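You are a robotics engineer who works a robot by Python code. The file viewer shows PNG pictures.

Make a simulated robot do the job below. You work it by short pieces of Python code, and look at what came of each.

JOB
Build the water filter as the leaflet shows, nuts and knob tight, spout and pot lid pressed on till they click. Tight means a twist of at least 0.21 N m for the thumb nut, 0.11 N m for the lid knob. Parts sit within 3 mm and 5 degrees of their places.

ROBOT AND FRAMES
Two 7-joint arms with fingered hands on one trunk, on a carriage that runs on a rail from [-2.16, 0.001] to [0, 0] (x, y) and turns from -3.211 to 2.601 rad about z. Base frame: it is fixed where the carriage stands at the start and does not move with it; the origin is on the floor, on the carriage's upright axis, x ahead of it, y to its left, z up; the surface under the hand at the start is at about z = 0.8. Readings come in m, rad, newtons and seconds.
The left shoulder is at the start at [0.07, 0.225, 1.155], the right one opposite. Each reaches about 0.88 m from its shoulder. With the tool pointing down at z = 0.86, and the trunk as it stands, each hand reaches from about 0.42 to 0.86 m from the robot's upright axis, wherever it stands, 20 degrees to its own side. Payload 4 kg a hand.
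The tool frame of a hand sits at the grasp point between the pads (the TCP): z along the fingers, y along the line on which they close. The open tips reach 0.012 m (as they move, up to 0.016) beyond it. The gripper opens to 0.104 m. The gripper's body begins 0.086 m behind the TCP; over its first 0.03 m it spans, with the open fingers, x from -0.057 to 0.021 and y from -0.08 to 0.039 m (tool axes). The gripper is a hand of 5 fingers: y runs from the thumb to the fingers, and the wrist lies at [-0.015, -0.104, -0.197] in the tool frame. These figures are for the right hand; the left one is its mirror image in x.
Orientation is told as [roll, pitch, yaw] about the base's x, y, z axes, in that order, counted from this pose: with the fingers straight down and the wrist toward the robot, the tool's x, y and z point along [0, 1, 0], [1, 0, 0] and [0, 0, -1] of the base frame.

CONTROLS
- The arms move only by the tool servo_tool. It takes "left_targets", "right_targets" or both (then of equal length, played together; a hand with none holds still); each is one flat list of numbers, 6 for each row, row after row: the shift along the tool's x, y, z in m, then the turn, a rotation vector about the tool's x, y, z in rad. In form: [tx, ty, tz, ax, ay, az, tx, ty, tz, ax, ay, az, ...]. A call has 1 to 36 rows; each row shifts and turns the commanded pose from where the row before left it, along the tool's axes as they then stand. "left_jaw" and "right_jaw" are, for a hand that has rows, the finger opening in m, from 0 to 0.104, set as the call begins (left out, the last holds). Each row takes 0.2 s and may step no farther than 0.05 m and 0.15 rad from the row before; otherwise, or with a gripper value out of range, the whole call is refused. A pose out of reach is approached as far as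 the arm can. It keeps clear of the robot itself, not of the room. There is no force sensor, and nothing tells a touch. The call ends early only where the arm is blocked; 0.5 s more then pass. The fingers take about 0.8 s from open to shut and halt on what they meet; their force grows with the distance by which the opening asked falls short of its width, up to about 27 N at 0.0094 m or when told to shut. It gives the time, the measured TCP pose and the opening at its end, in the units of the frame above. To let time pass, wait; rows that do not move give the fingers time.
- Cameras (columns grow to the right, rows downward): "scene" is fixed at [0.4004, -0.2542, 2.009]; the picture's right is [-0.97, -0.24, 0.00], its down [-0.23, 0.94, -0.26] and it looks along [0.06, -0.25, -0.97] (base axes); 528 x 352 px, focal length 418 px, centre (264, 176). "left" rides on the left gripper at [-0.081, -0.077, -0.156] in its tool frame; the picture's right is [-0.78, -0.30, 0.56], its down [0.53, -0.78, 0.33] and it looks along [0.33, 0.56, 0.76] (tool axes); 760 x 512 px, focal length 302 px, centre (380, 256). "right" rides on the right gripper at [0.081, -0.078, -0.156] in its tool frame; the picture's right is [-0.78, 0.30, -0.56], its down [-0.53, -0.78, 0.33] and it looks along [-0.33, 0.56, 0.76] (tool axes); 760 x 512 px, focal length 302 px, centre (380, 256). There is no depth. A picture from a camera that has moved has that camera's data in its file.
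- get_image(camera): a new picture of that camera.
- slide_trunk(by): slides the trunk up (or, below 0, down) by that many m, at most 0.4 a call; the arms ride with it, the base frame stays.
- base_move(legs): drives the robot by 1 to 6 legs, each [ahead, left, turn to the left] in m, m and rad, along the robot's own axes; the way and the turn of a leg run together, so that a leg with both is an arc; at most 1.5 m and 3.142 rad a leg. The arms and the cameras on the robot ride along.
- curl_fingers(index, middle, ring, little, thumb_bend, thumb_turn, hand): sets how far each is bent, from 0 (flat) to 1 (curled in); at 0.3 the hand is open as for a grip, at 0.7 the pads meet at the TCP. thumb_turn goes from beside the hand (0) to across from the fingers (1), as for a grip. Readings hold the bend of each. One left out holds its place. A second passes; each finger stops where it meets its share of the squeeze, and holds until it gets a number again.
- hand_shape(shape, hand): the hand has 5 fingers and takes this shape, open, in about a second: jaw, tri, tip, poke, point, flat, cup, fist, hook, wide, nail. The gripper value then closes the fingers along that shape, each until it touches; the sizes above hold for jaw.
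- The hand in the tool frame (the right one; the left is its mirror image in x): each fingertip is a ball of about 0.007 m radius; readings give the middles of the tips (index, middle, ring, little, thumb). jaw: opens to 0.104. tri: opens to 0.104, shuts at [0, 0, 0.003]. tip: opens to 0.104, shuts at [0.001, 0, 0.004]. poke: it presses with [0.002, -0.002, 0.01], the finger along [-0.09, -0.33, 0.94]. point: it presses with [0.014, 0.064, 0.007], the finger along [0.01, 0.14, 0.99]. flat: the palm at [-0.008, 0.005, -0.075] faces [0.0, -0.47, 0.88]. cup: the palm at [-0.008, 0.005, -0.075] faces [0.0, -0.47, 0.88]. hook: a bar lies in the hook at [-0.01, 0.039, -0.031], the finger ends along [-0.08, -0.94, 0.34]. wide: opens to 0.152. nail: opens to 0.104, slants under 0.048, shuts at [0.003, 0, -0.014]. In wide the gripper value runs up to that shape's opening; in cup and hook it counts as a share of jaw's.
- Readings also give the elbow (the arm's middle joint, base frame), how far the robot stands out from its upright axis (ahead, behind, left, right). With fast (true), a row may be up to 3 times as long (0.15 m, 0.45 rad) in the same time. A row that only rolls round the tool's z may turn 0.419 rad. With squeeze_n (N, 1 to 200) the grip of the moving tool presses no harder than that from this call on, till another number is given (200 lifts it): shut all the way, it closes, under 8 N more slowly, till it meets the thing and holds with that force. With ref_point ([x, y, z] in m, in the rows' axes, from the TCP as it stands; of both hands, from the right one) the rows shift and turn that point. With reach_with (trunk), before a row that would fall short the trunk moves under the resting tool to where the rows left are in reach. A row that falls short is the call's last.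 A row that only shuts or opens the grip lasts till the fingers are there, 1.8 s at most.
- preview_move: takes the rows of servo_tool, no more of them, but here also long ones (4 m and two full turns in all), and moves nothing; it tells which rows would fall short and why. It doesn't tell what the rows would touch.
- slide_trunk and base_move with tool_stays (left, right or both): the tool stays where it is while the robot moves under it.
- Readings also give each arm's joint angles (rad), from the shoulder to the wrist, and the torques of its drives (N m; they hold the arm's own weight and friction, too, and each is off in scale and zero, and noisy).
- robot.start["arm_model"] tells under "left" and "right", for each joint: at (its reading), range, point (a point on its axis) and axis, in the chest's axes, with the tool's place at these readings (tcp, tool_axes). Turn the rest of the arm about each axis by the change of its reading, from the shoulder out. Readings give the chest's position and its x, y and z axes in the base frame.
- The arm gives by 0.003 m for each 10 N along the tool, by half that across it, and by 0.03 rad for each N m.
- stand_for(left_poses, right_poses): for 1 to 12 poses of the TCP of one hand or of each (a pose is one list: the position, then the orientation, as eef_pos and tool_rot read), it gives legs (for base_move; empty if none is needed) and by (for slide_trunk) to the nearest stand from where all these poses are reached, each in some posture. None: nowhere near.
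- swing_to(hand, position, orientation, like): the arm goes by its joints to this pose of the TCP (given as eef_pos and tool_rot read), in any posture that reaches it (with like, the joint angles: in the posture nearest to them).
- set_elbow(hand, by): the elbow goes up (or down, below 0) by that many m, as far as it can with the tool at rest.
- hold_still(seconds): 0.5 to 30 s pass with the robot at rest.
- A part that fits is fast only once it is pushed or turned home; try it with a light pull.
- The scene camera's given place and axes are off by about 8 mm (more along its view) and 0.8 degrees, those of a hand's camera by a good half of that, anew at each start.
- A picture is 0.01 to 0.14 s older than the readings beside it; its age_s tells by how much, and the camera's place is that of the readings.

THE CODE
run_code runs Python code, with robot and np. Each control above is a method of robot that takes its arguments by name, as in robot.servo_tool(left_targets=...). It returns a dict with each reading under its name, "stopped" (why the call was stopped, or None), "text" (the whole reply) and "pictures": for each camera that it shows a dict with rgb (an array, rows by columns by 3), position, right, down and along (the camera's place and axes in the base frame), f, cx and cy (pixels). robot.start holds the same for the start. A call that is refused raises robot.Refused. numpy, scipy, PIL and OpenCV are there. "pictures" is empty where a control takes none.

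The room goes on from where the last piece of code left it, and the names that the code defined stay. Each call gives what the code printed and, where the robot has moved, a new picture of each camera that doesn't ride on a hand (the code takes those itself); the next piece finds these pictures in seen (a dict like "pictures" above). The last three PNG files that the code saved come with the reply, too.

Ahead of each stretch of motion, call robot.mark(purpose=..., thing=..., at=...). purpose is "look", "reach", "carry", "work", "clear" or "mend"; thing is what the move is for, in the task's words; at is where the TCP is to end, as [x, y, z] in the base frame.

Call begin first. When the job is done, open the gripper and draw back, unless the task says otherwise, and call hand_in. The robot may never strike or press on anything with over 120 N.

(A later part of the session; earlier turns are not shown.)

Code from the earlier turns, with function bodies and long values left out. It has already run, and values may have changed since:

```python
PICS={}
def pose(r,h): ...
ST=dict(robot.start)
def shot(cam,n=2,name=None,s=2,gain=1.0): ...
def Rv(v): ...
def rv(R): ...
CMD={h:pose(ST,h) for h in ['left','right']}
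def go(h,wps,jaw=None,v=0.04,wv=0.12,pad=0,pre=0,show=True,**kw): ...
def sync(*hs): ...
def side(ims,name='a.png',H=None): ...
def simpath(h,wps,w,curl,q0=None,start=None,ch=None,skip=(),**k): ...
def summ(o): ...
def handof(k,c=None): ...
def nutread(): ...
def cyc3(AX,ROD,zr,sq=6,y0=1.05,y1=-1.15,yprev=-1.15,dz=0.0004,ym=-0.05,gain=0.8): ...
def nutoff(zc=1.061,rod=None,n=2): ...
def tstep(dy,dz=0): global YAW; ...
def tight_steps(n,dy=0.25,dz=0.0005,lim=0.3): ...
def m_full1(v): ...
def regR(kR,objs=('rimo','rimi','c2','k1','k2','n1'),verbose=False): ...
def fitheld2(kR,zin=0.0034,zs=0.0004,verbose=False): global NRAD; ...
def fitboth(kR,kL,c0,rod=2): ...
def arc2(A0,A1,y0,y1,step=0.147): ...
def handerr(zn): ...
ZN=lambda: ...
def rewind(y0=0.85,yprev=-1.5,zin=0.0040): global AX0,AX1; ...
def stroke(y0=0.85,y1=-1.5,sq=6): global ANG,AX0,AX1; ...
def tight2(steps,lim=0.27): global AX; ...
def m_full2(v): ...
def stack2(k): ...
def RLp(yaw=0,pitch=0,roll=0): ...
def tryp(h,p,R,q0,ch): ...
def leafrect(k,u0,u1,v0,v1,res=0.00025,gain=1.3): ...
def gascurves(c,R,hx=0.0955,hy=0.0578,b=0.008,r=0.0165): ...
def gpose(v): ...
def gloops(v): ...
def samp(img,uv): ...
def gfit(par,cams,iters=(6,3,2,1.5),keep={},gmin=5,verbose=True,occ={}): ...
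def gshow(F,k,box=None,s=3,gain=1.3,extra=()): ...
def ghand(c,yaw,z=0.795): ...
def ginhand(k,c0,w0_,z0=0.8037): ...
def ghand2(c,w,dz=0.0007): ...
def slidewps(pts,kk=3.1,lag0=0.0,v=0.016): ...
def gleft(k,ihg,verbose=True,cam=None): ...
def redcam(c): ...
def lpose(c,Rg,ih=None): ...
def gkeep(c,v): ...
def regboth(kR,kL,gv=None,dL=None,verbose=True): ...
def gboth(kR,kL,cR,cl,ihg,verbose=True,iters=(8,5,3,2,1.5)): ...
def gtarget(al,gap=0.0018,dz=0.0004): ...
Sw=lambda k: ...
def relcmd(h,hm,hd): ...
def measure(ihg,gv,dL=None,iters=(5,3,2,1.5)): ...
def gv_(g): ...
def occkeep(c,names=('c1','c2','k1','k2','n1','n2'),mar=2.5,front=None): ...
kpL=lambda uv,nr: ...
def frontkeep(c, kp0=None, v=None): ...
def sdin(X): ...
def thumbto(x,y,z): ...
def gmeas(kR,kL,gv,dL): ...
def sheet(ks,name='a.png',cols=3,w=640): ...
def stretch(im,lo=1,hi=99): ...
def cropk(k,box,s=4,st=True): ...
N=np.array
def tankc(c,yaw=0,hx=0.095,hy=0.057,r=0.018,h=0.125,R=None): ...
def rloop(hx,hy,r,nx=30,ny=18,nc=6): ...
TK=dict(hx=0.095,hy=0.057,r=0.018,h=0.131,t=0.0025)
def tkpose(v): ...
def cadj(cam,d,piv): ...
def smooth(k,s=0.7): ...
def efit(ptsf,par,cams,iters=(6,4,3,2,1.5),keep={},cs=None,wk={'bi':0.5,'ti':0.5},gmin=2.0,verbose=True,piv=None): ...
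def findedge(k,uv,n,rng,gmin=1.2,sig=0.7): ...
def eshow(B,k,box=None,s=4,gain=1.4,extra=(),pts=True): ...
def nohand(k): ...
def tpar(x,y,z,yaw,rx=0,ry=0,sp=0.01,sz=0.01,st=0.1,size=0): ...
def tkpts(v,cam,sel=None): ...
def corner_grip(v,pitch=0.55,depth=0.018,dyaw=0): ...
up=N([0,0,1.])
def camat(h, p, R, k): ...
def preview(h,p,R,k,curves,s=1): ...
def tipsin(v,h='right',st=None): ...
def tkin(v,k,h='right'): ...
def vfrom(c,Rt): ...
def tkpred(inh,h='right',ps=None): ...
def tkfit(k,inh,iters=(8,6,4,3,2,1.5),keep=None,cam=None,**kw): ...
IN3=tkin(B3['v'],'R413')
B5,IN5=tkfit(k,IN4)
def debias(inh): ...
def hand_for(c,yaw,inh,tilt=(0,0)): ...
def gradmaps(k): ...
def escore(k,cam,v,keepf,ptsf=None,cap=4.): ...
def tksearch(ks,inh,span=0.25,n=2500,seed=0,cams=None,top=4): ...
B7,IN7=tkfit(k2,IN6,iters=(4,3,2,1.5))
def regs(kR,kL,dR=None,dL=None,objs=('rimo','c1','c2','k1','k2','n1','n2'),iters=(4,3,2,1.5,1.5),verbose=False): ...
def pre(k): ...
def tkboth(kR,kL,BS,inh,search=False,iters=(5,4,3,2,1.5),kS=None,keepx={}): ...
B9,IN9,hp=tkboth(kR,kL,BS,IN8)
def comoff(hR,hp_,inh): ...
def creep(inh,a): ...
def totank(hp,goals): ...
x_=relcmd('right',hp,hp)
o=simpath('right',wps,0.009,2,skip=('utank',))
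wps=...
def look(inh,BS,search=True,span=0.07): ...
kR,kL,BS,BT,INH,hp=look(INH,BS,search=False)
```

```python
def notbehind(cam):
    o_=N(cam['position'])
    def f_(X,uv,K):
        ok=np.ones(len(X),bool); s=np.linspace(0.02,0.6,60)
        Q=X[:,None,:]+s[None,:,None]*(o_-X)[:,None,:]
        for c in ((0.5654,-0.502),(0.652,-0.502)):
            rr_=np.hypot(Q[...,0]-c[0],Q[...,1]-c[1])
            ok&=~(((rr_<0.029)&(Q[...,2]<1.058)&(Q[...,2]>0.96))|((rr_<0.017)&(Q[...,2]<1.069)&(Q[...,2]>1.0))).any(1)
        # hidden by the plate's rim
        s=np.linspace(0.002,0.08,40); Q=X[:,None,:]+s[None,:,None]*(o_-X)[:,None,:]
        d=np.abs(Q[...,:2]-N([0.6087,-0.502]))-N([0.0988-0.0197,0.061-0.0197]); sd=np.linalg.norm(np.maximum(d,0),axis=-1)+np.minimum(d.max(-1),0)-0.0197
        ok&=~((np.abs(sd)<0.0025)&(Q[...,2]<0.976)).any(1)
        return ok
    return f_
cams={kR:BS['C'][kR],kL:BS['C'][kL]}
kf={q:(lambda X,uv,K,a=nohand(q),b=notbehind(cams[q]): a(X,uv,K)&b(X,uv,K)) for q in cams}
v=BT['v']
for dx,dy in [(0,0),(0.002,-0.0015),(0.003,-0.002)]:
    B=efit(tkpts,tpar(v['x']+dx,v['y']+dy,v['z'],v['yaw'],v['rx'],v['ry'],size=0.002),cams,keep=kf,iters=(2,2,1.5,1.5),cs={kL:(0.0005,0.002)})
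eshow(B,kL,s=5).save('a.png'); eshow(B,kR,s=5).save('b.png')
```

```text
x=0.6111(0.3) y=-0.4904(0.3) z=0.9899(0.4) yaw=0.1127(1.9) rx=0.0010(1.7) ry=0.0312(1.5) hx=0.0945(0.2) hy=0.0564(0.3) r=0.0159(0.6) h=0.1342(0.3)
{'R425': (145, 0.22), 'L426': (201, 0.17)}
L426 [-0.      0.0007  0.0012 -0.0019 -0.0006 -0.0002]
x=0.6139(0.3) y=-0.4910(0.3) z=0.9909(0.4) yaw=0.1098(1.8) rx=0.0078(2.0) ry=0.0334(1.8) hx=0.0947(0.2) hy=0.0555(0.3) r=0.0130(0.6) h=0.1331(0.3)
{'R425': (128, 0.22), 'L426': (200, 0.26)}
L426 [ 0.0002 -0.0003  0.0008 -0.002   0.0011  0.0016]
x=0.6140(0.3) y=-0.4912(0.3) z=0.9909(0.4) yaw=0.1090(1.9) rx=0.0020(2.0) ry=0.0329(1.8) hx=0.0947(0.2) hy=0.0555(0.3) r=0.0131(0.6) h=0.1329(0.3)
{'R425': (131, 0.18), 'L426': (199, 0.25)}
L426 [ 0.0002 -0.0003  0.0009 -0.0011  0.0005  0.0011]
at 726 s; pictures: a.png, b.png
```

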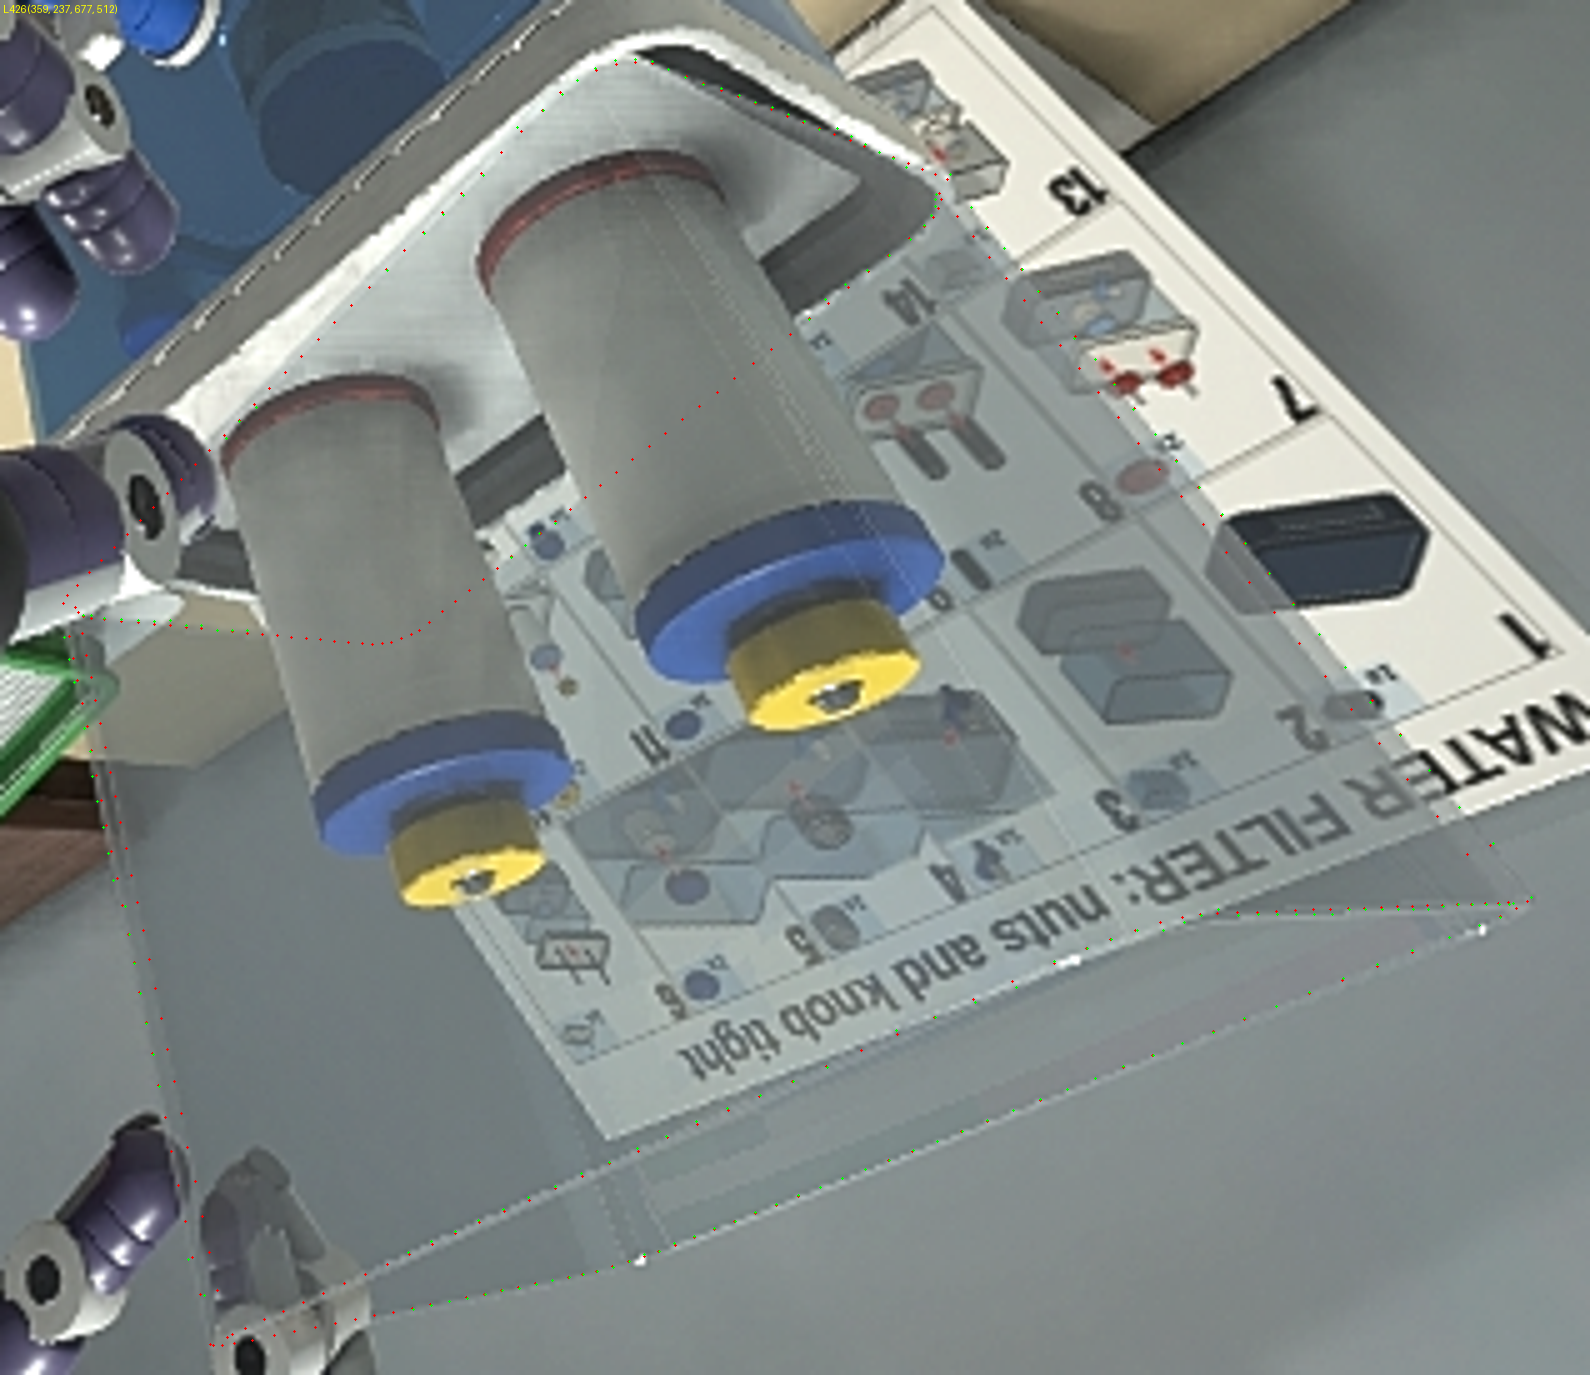

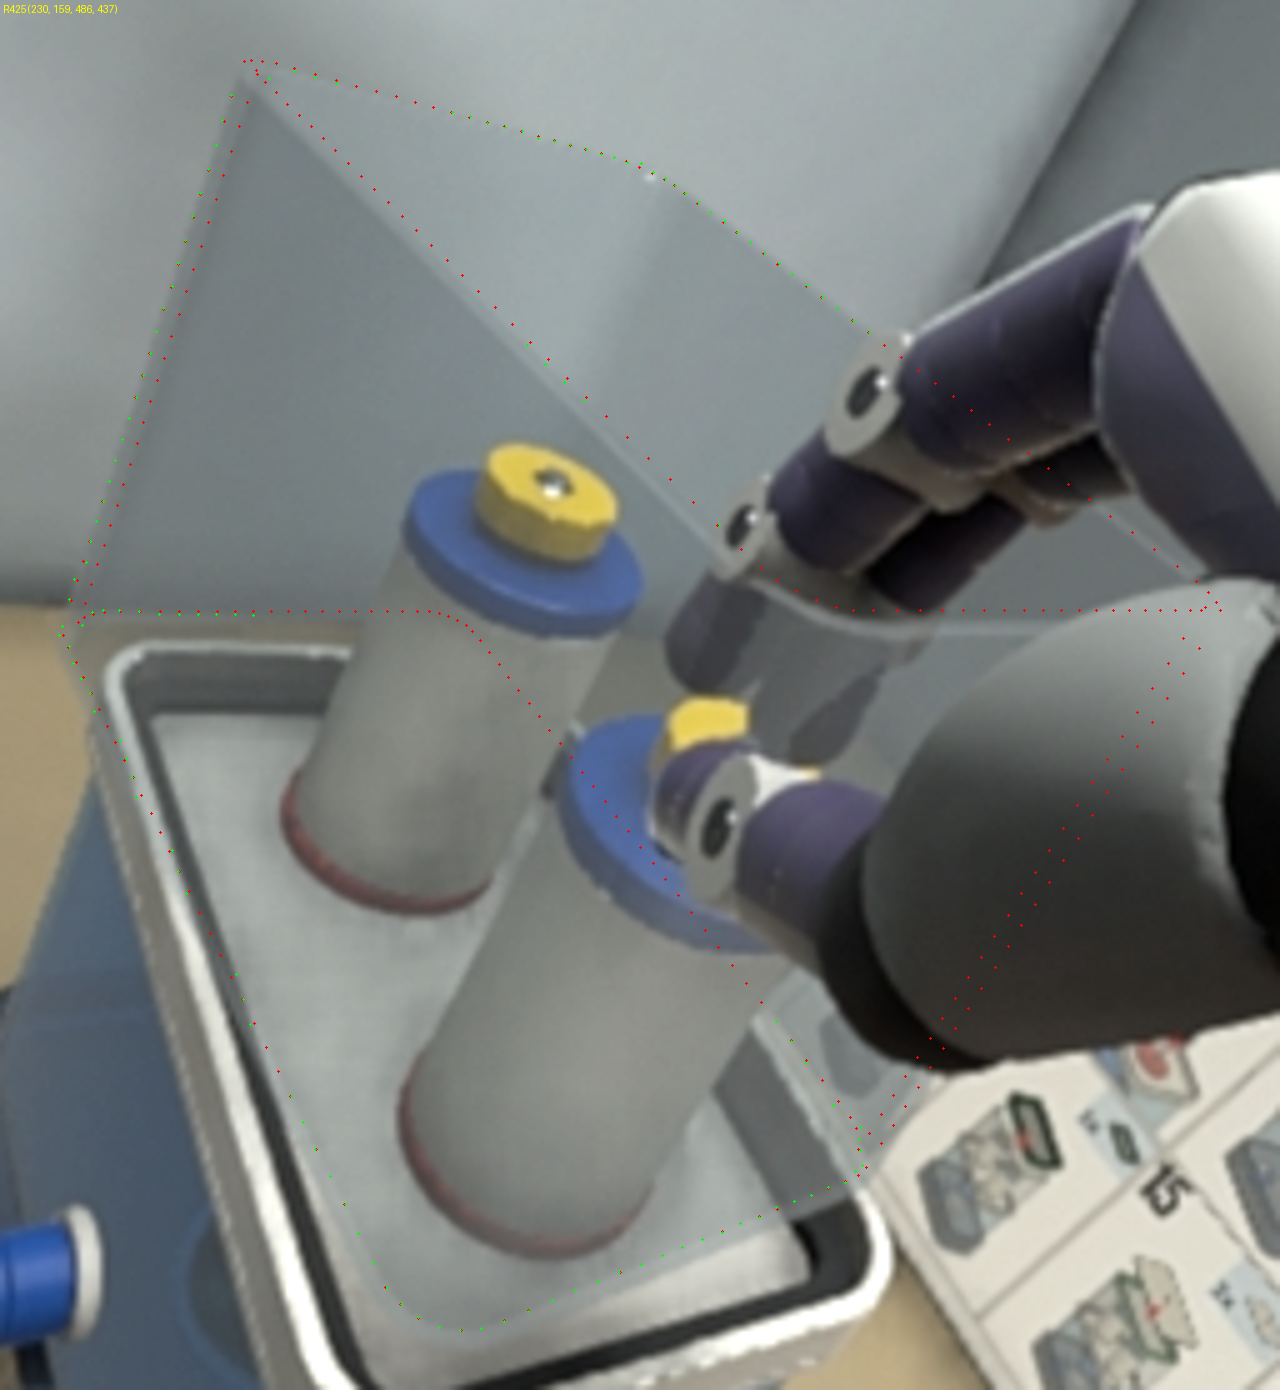

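```python
B=efit(tkpts,tpar(v['x']+0.001,v['y'],v['z'],v['yaw'],v['rx'],v['ry']),cams,keep=kf,iters=(2,2,1.5,1.5),cs={kL:(0.002,0.008),kR:(0.0003,0.004)},piv=N([0.6087,-0.502,0.975]))
vv_=dict(B['v']); vv_['x']+=0.0007
c_,Rt_=tkpose(vv_); INH=(hp[1].T@(c_-hp[0]),hp[1].T@Rt_)
sync('right')
goal=relcmd('right',hp,hand_for([0.6087,-0.502,0.9795],0.0,INH))
p0,R0=CMD['right']; print(goal[0]-p0, rv(goal[1]@R0.T))
def smoothgo(h,goal,n,**kw):
    p0,R0=CMD[h]; w_=rv(R0.T@goal[1]); wps=[]
    for i in range(1,n+1):
        s=i/n; s=s-np.sin(2*np.pi*s)/(2*np.pi)*0.85; wps.append((p0+(goal[0]-p0)*s,R0@Rv(w_*s),0.05,0.15))
    return go(h,wps,**kw)
r=smoothgo('right',goal,8,pad=0)
def tkboth(kR,kL,BS,inh,search=False,iters=(5,4,3,2,1.5),cs=None):
    cams={kR:BS['C'][kR],kL:BS['C'][kL]}
    hp=handof(kR,cams[kR])
    v=vfrom(hp[0]+hp[1]@inh[0],hp[1]@inh[1])
    kf={q:(lambda X,uv,K,a=nohand(q),b=notbehind(cams[q]): a(X,uv,K)&b(X,uv,K)) for q in cams}
    B=efit(tkpts,tpar(v['x'],v['y'],v['z'],v['yaw'],v['rx'],v['ry']),cams,keep=kf,iters=iters,cs={kL:(0.0015,0.006),kR:(0.0003,0.003)},piv=N([0.6087,-0.502,0.975]))
    c,Rt=tkpose(B['v']); inh=(hp[1].T@(c-hp[0]),hp[1].T@Rt)
    cor=N([[sx*0.088,sy*0.05,0] for sx,sy in [(-1,1),(1,1),(1,-1),(-1,-1)]])
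    off=(cor@Rt.T+c)-(cor+N([0.6087,-0.502,0.9678]))
    print('bottom corners vs seat (mm) near(-x,+y),(+x,+y),(+x,-y),(-x,-y):\n',np.round(off*1e3,1))
    print('in hand rot',np.round(rv(inh[1]@IN3[1].T),3),'TCP in tank',np.round(-inh[1].T@inh[0],4))
    return B,inh,hp
kR,kL,BS,BT,INH,hp=look(INH,BS,span=0.05)
eshow(BT,kL,s=5).save('a.png'); eshow(BT,kR,s=5).save('b.png')
```

```text
x=0.6107(0.4) y=-0.4905(0.4) z=0.9908(0.4) yaw=0.1096(4.2) rx=0.0025(4.0) ry=0.0314(4.2)
{'R425': (142, 0.2), 'L426': (187, 0.19)}
R425 [ 0.      0.     -0.      0.0003  0.      0.0004]
L426 [-0.0004 -0.0001  0.0011 -0.0013  0.     -0.0018]
[-0.0015 -0.0014 -0.0142] [-0.0013 -0.0314 -0.1096]
right t 727.4 pos [ 0.5211 -0.4525  1.0918] err mm [ 2.5 -0.  -2.5] rot err [-0.005  0.002  0.007] w 0.0068 
  q [1.141, 0.623, -0.871, 1.944, 0.239, -1.37, 1.199] el [0.0962, -0.5211, 1.0217] chest z 1.131 
  tq [17.23, 2.65, 7.03, 3.34, -1.32, 1.27, 0.03]
pic R427
pic L428
{'R427': array([-0.7,  0.4, -1.9,  3.3,  4.1, 21.1]), 'L428': array([ 2.1,  1.8, -2. ,  6.3, -0.8, 22.8])}
844 [ 0.029 -0.053 -0.004 -0.    -0.003  0.   ]
831 [ 0.032 -0.046 -0.005 -0.002 -0.003  0.001]
x=0.6006(0.4) y=-0.5052(0.4) z=0.9735(0.5) yaw=-0.0225(3.9) rx=-0.0210(3.5) ry=0.0550(3.9)
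{'R427': (119, 0.32), 'L428': (119, 0.56)}
R427 [ 0.      0.0001 -0.      0.0007  0.0018  0.0013]
L428 [-0.0002 -0.0016  0.0004 -0.0028 -0.0071 -0.005 ]
bottom corners vs seat (mm) near(-x,+y),(+x,+y),(+x,-y),(-x,-y):
 [[-6.8 -1.2  9.5]
 [-7.2 -5.3 -0.1]
 [-9.3 -5.2  2. ]
 [-9.  -1.2 11.6]]
in hand rot [ 0.115 -0.371  0.038] TCP in tank [-0.0893  0.0473  0.114 ]
at 727 s; pictures: scene, a.png, b.png
```

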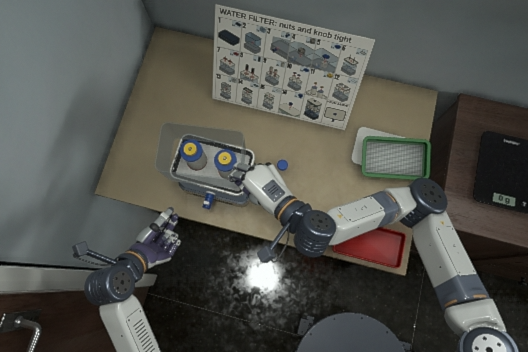

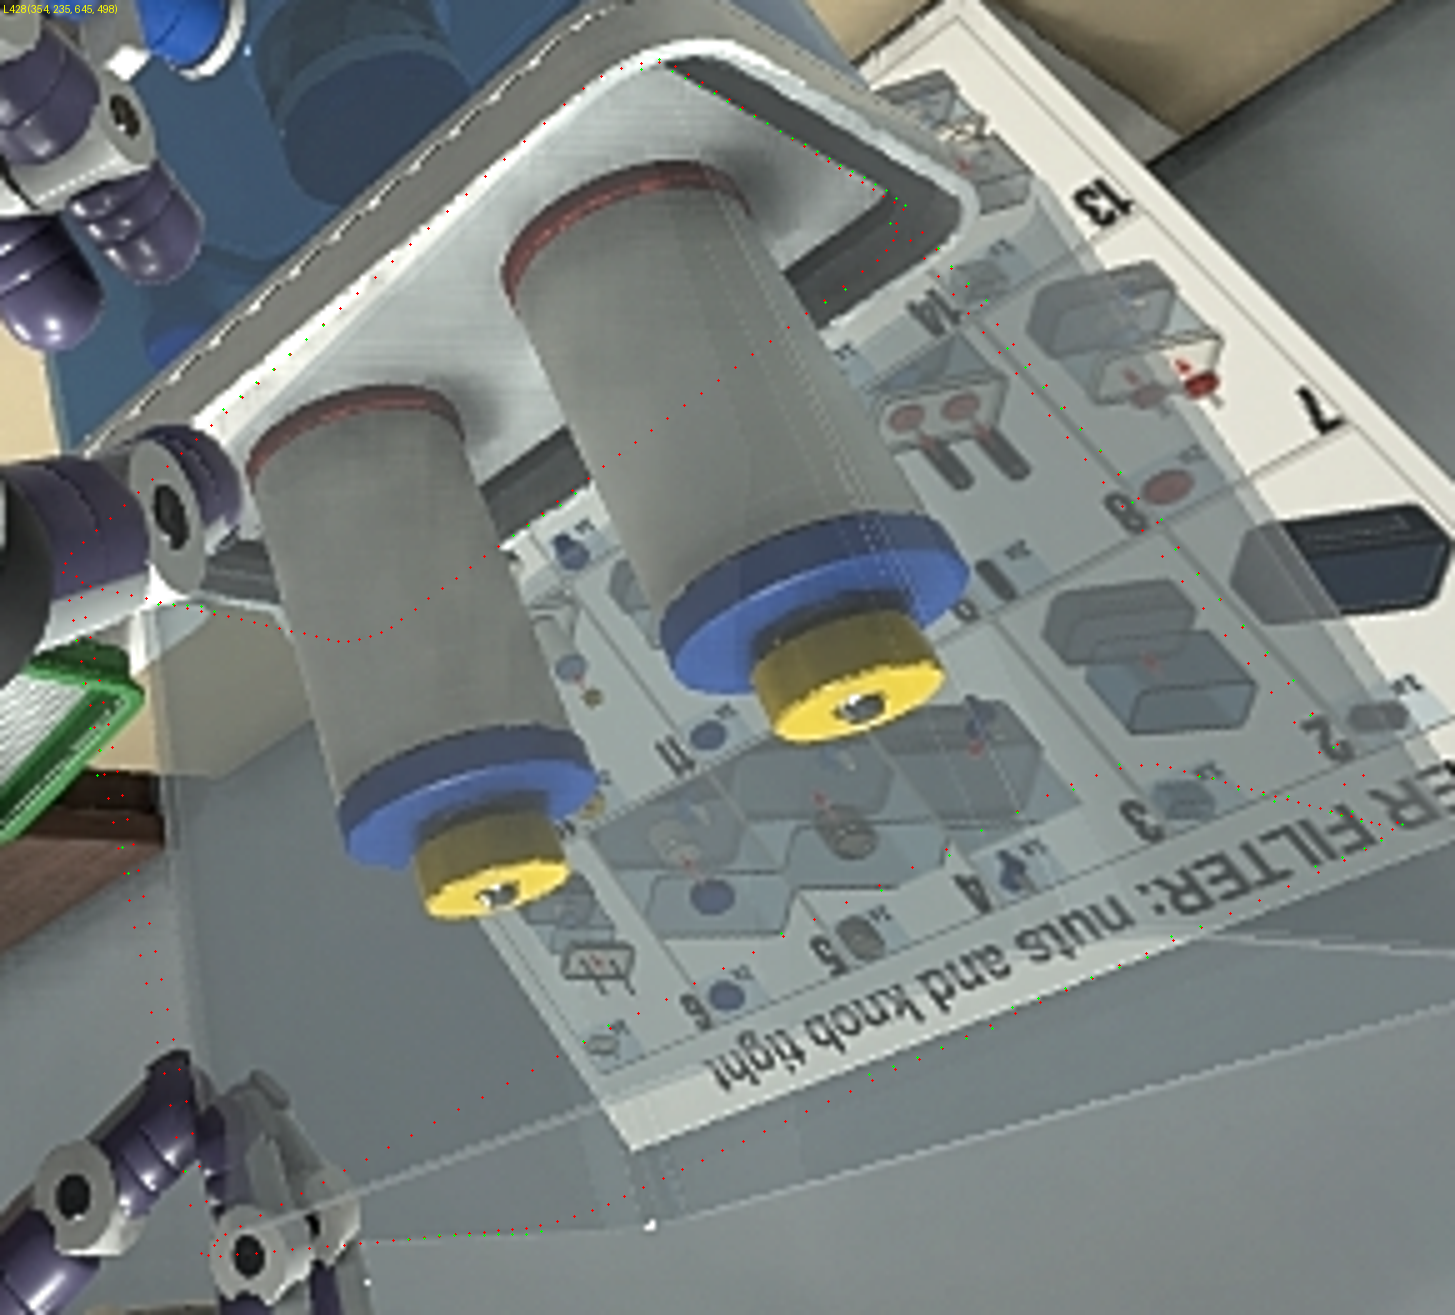

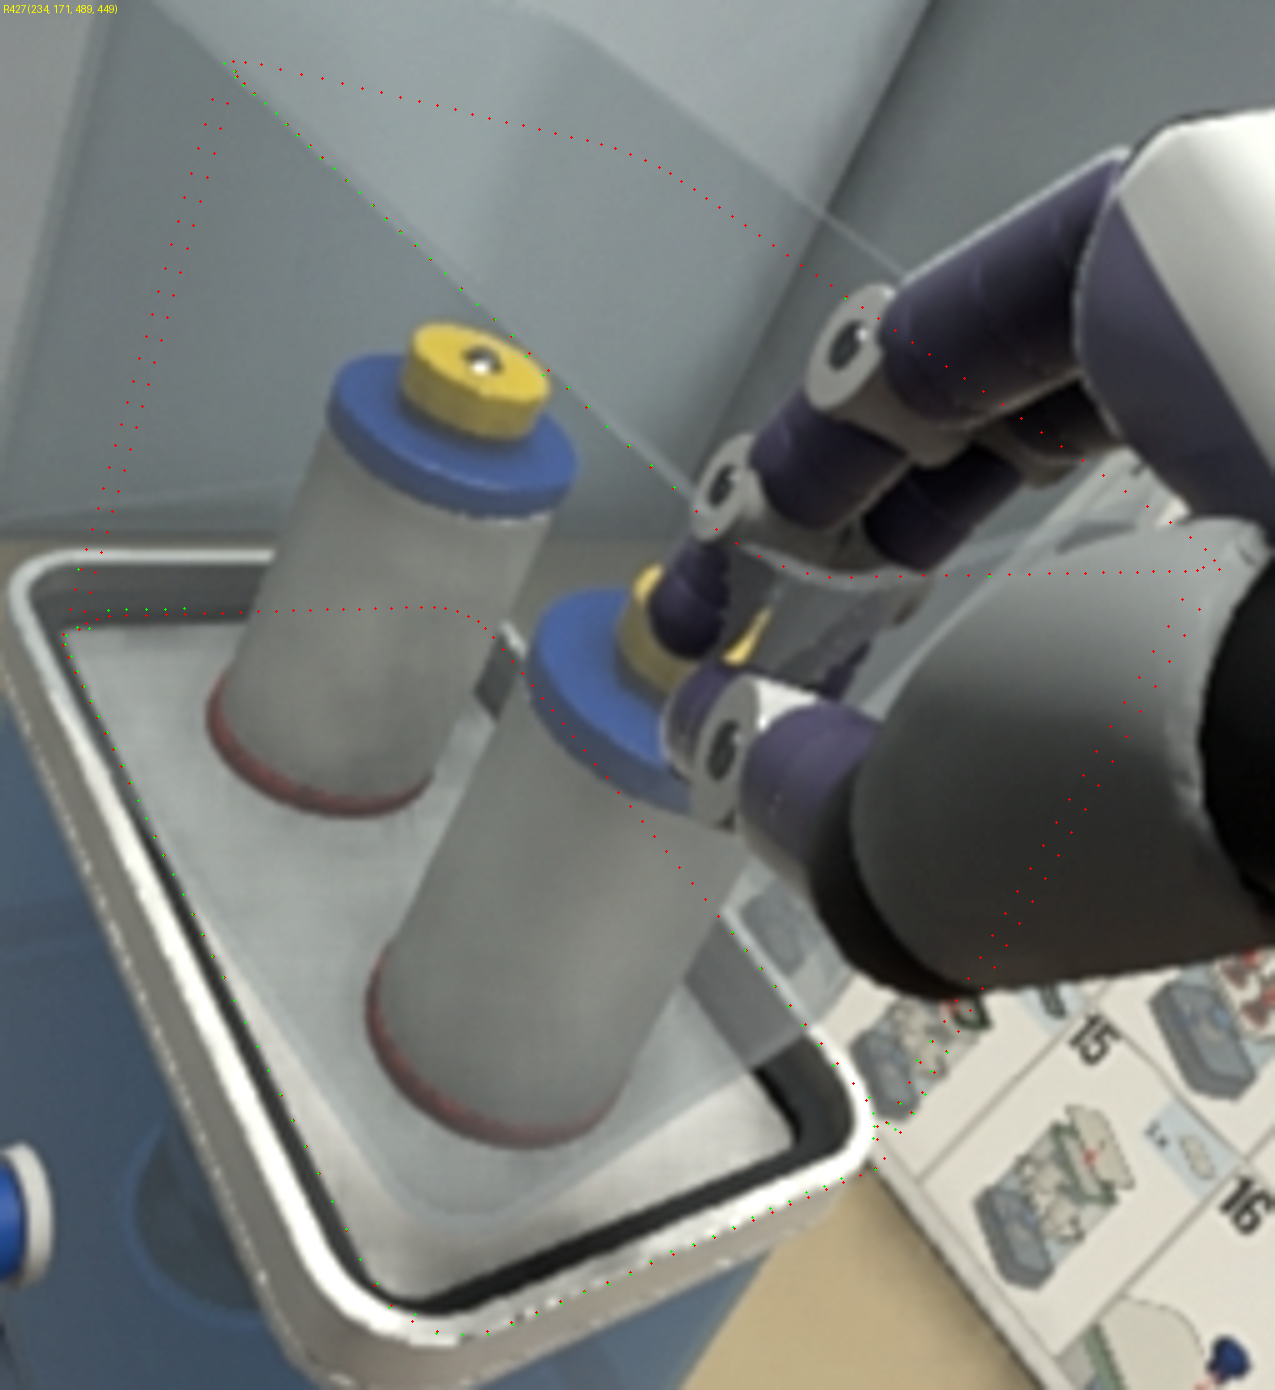

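```python
print(np.round(N(ST['right_fingertips']).reshape(5,3)[[0,1,4]],3),ST['right_bend'])
kR,kL,BS,BT,INH,hp=look(INH,BS,span=0.22)
eshow(BT,kL,s=4).save('a.png'); eshow(BT,kR,s=4).save('b.png')
cropk(kR,(340,225,460,345),9).save('c.png')
```

```text
[[ 0.007  0.009  0.002]
 [-0.01   0.009  0.003]
 [-0.001 -0.003  0.001]] [0.7, 0.7, 1.0, 1.0, 0.7, 1.0]
pic R429
pic L430
{'R429': array([-0.7,  0.4, -1.9,  3.2,  4.1, 21.1]), 'L430': array([ 2.1,  1.7, -2. ,  6.2, -0.7, 22.8])}
1237 [-0.064  0.139 -0.151 -0.005  0.004  0.002]
1221 [-0.071  0.131 -0.135 -0.001  0.001  0.001]
x=0.6215(0.4) y=-0.4988(0.3) z=0.9847(0.3) yaw=0.1641(3.5) rx=-0.0819(3.1) ry=-0.0525(3.3)
{'R429': (172, 0.33), 'L430': (196, 0.15)}
R429 [ 0.0001  0.0001  0.      0.0016  0.0021 -0.0001]
L430 [-0.0021 -0.0014 -0.0003 -0.0062 -0.0082  0.0002]
bottom corners vs seat (mm) near(-x,+y),(+x,+y),(+x,-y),(-x,-y):
 [[  6.1 -12.1   8.2]
 [  3.4  17.   17.4]
 [ 19.5  18.6  25.6]
 [ 22.1 -10.5  16.4]]
in hand rot [ 0.013 -0.236 -0.114] TCP in tank [-0.0881  0.0521  0.116 ]
at 727 s; pictures: a.png, b.png, c.png
```

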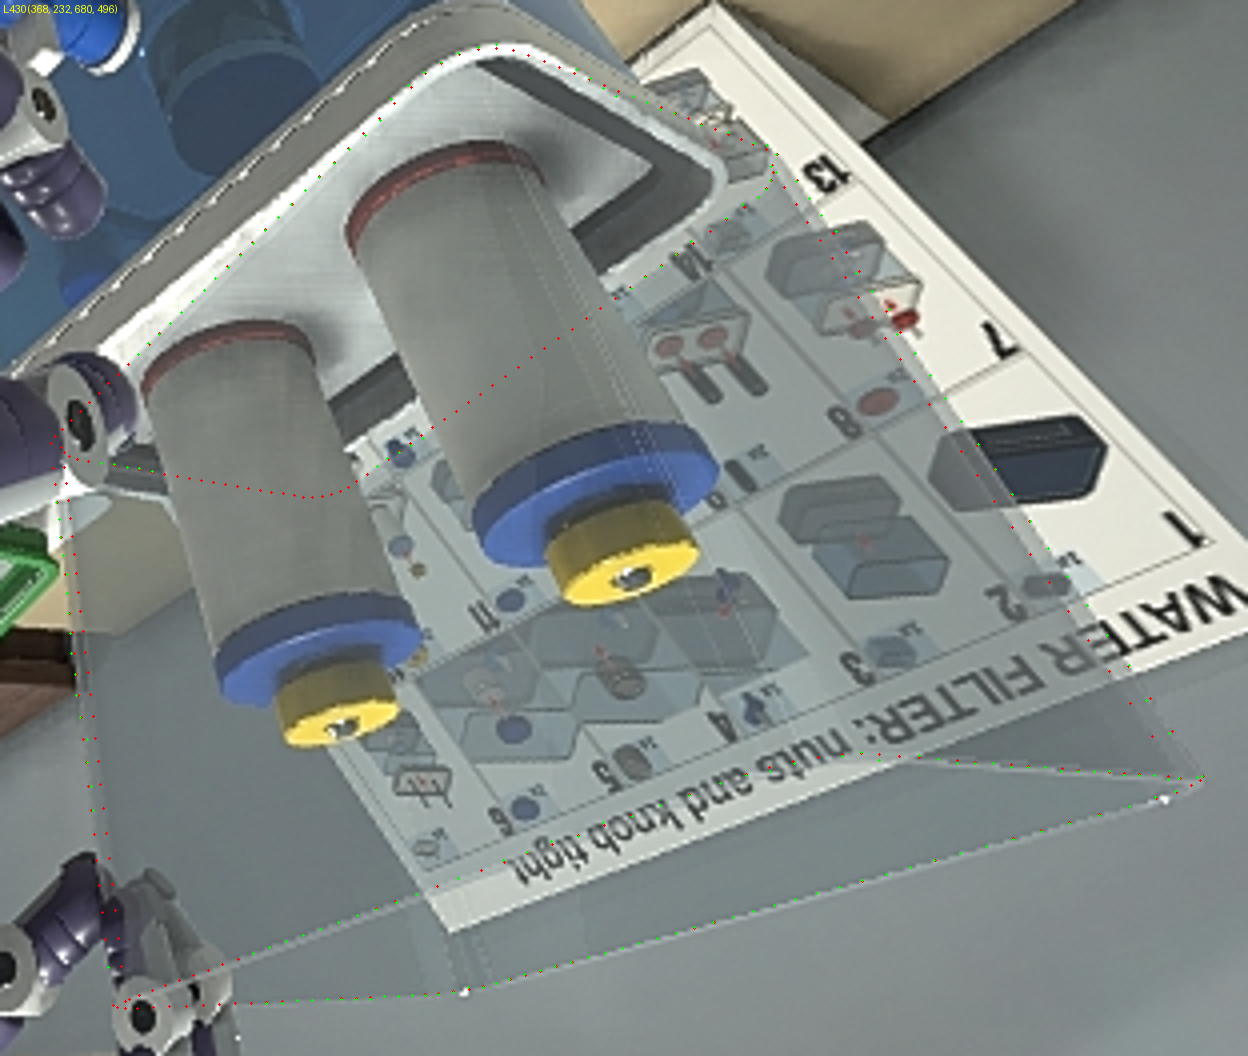

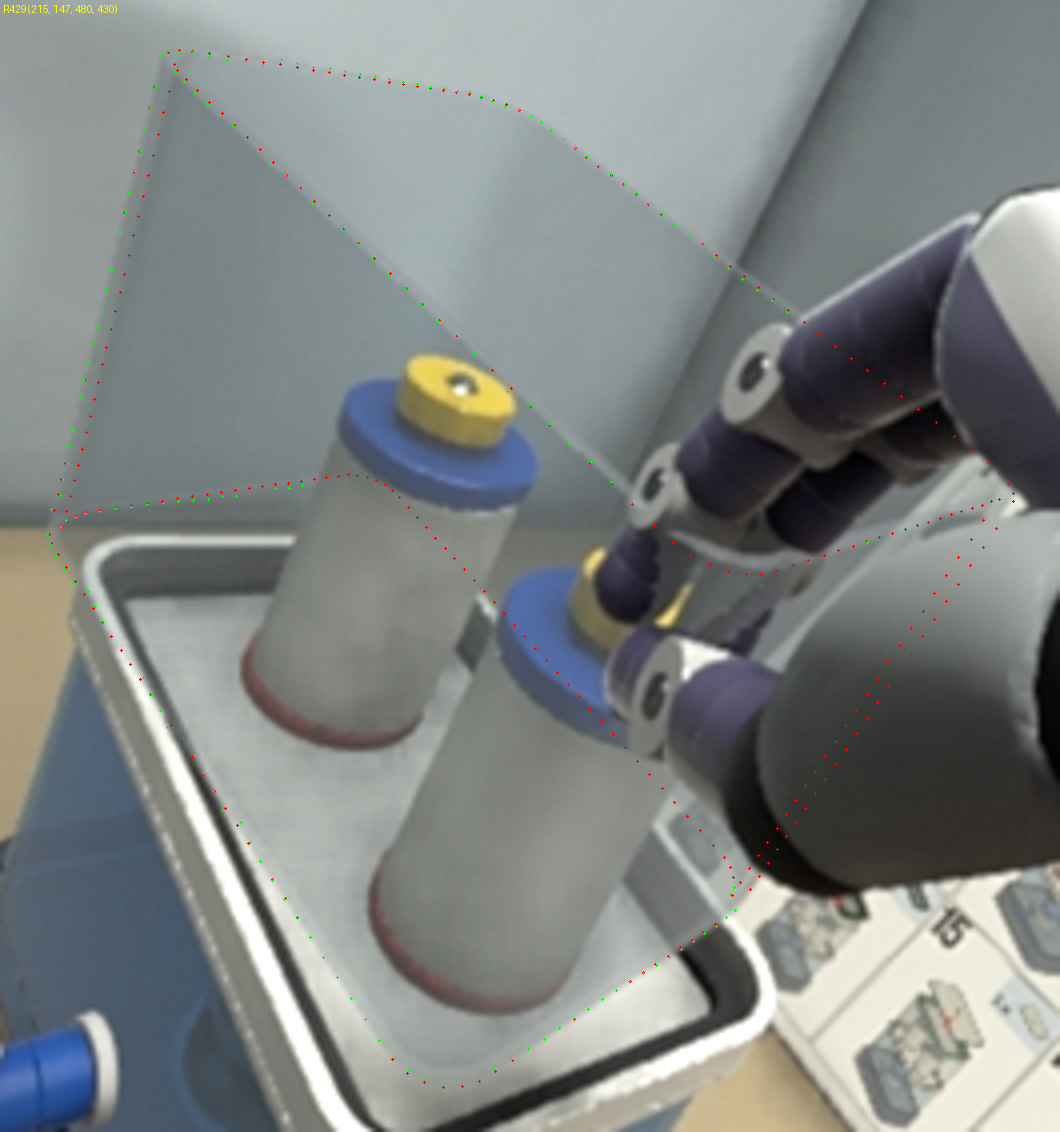

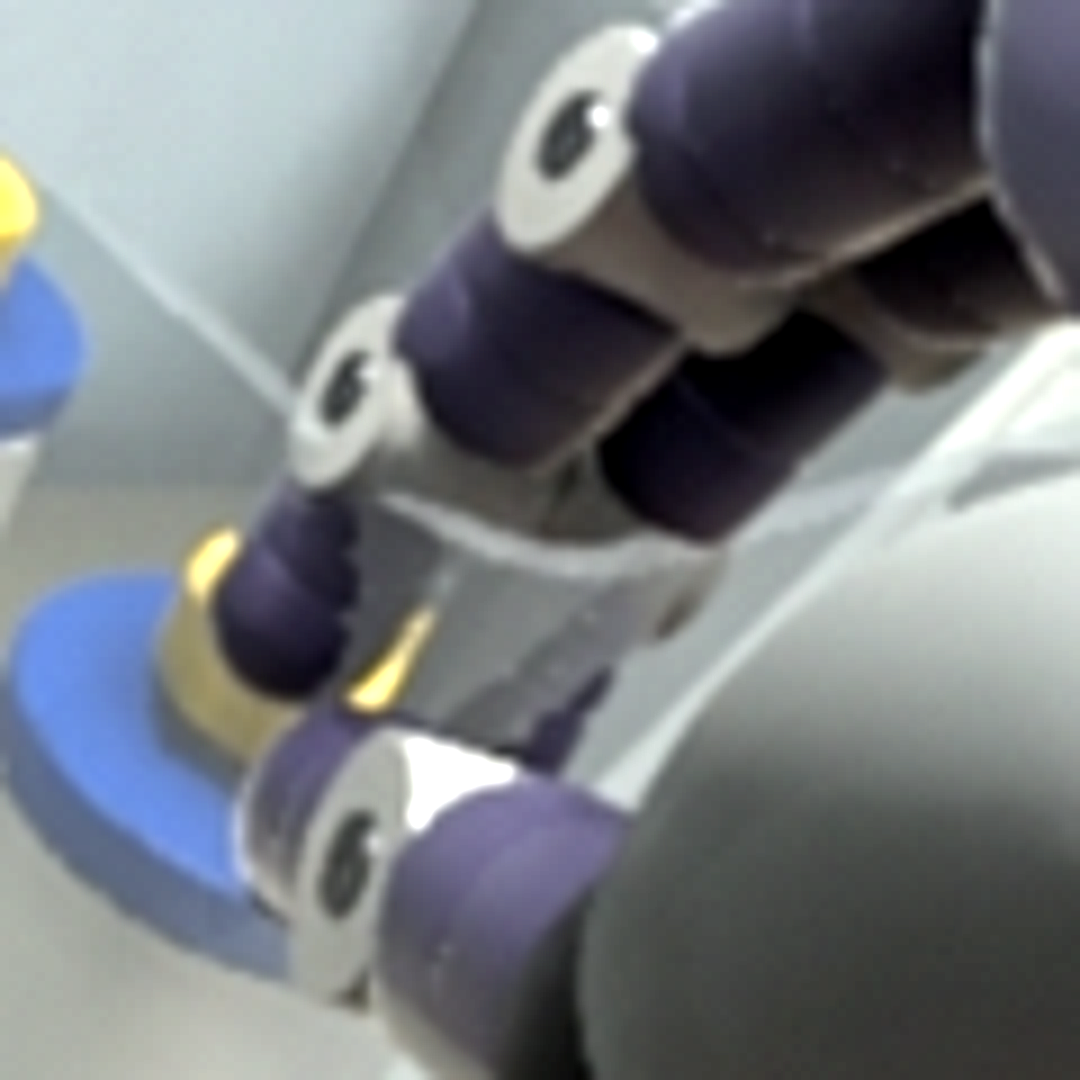

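```python
def sdwall(q):
    d=np.abs(q[...,:2])-N([TK['hx']-TK['r'],TK['hy']-TK['r']]); return np.linalg.norm(np.maximum(d,0),axis=-1)+np.minimum(d.max(-1),0)-TK['r']
def tipsrel(inh,k):
    ft=N(PICS[k]['st']['right_fingertips']).reshape(5,3)[[0,1,4]]; q=(ft-inh[0])@inh[1]; return np.round(np.c_[q,sdwall(q)]*1e3,1)
for nm,I_,k_ in [('3',IN3,'R413'),('5',IN5,'R415'),('7',IN7,'R419'),('9',IN9,'R420'),('now',INH,kR)]: print(nm,tipsrel(I_,k_).tolist())
side([cropk(q,(345,230,455,345),5) for q in ('R420','R425',kR)],'a.png',H=600)
cropk(kL,(345,430,425,512),10).save('b.png')
kS=shot('scene',3); cropk(kS,(150,110,280,215),10).save('c.png')
```

```text
3 [[-71.0, 44.8, 116.1, -12.0], [-85.2, 33.8, 117.0, -9.3], [-92.6, 53.4, 105.2, 2.5]]
5 [[-73.7, 47.2, 118.9, -9.6], [-84.9, 35.1, 117.1, -9.6], [-91.0, 54.9, 108.8, 2.4]]
7 [[-75.4, 48.6, 120.5, -8.2], [-84.7, 38.5, 118.1, -9.8], [-91.7, 56.7, 109.0, 4.2]]
9 [[-76.0, 49.4, 119.8, -7.4], [-86.5, 35.5, 116.4, -8.0], [-92.3, 55.1, 109.2, 3.5]]
now [[-77.5, 50.3, 121.0, -6.5], [-88.4, 39.0, 115.8, -6.1], [-89.9, 53.0, 112.9, 0.3]]
pic S431
at 727 s; pictures: a.png, b.png, c.png
```

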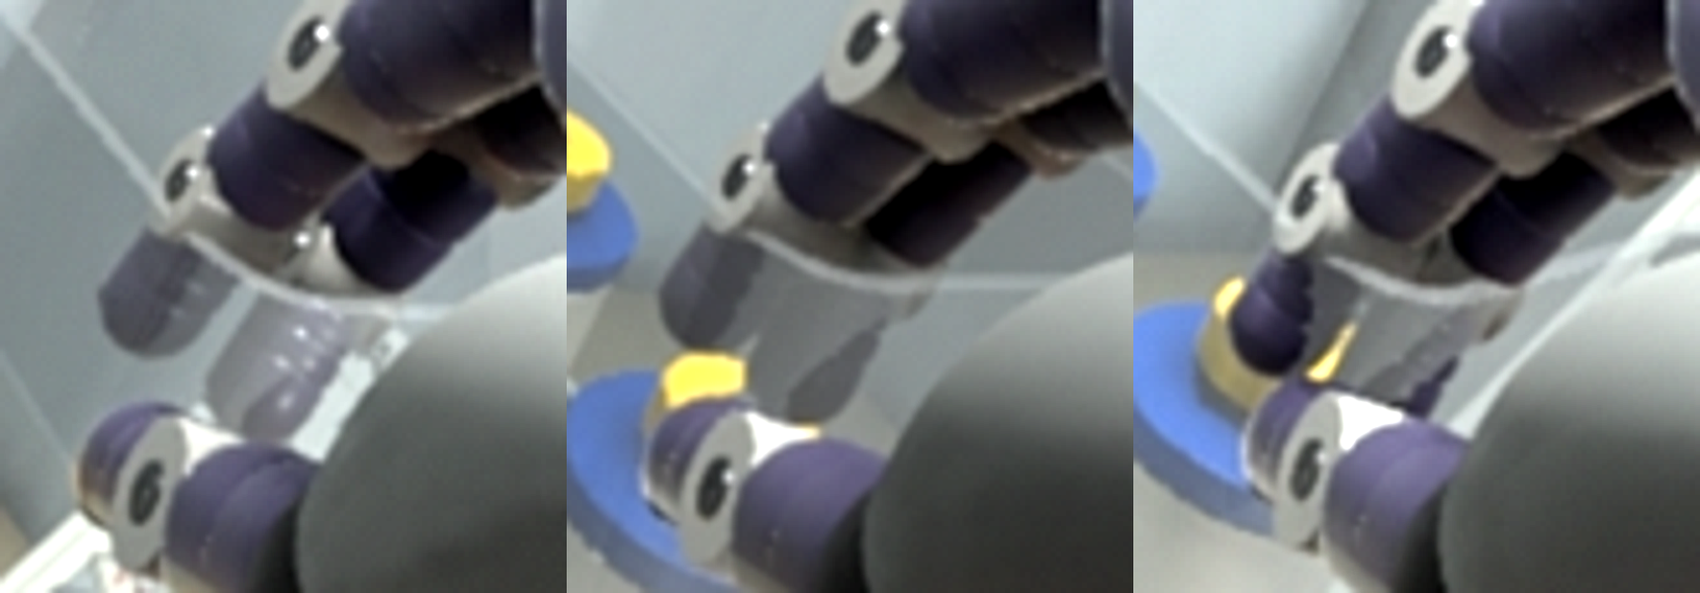

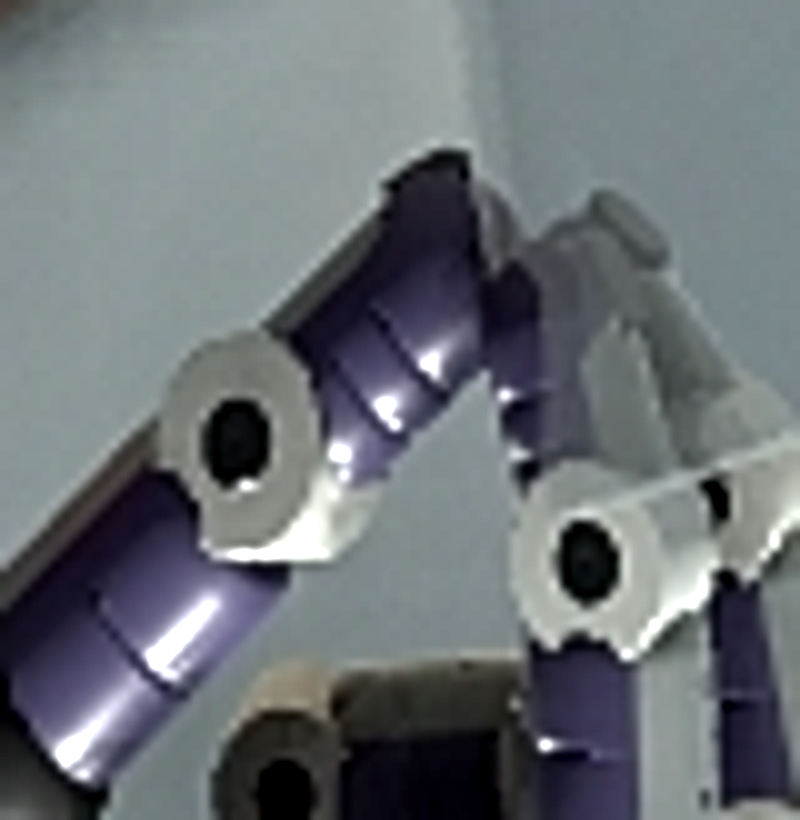

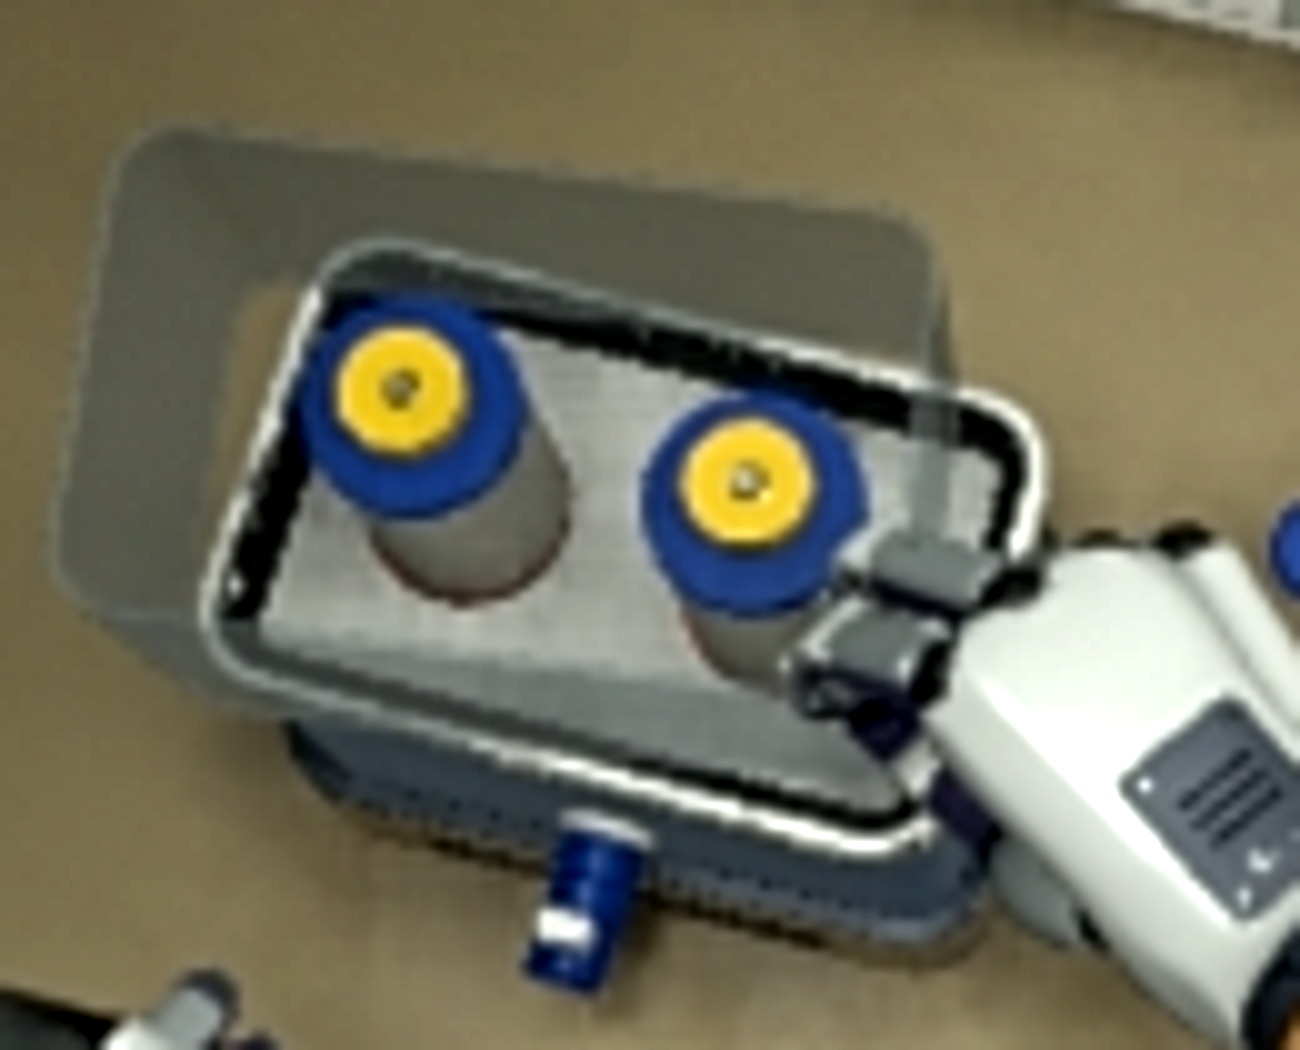

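```python
sync('right')
goal=relcmd('right',hp,hand_for([0.6087,-0.502,0.9800],0.0,INH))
p0,R0=CMD['right']; print(goal[0]-p0, rv(goal[1]@R0.T))
summ(simpath('right',[goal],0.007,2,skip=('utank',)))
r=smoothgo('right',goal,9,pad=0)
print(np.round(N(ST['right_fingertips']).reshape(5,3)[[0,1,4]],3))
kR,kL,BS,BT,INH,hp=look(INH,BS,span=0.15)
print(tipsrel(INH,kR).tolist())
eshow(BT,kL,s=4).save('a.png'); eshow(BT,kR,s=4).save('b.png')
```

```text
[0.0019 0.0038 0.0047] [ 0.0791  0.0571 -0.1638]
n 2 min clear (41, 'middle', 'nutA') maxerr 0.0 max dq 0.11 q4max 1.91 end q [ 1.21  0.51 -0.88  1.87  0.21 -1.6   1.26] el [ 0.13 -0.5   1.03] min el z 1.029
right t 729.4 pos [ 0.5213 -0.4498  1.0973] err mm [-1.7 -1.1  0.8] rot err [ 0.003 -0.006 -0.004] w 0.0059 
  q [1.199, 0.51, -0.874, 1.881, 0.204, -1.606, 1.262] el [0.132, -0.5044, 1.0331] chest z 1.131 
  tq [17.69, 1.18, 6.15, 2.95, -1.44, 1.16, 0.12]
[[ 0.006  0.008  0.003]
 [-0.008  0.008  0.003]
 [-0.001 -0.003  0.001]]
pic R432
pic L433
{'R432': array([-0.5,  0.4, -1.3,  0.8,  0.6, 20.7]), 'L433': array([ 2.1,  1.7, -2.1,  8.6, -0.1, 21.9])}
1167 [ 0.003 -0.012 -0.03  -0.     0.002  0.001]
1148 [ 0.005 -0.012 -0.012  0.001  0.002  0.   ]
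x=0.6080(0.3) y=-0.5043(0.3) z=0.9806(0.3) yaw=0.0052(3.4) rx=-0.0230(3.0) ry=0.0077(3.3)
{'R432': (167, 0.18), 'L433': (203, 0.17)}
R432 [ 0.0001  0.0001  0.      0.0019  0.0012 -0.0002]
L433 [-0.0022 -0.0013 -0.0006 -0.0077 -0.0049  0.0007]
bottom corners vs seat (mm) near(-x,+y),(+x,+y),(+x,-y),(-x,-y):
 [[-1.  -2.7 12.4]
 [-1.  -1.8 11. ]
 [-0.5 -1.8 13.3]
 [-0.5 -2.7 14.7]]
in hand rot [ 0.009 -0.253 -0.136] TCP in tank [-0.0886  0.052   0.1163]
[[-78.4, 50.1, 119.9, -6.7], [-88.5, 40.6, 115.6, -6.0], [-90.4, 53.1, 113.1, 0.7]]
at 729 s; pictures: scene, a.png, b.png
```

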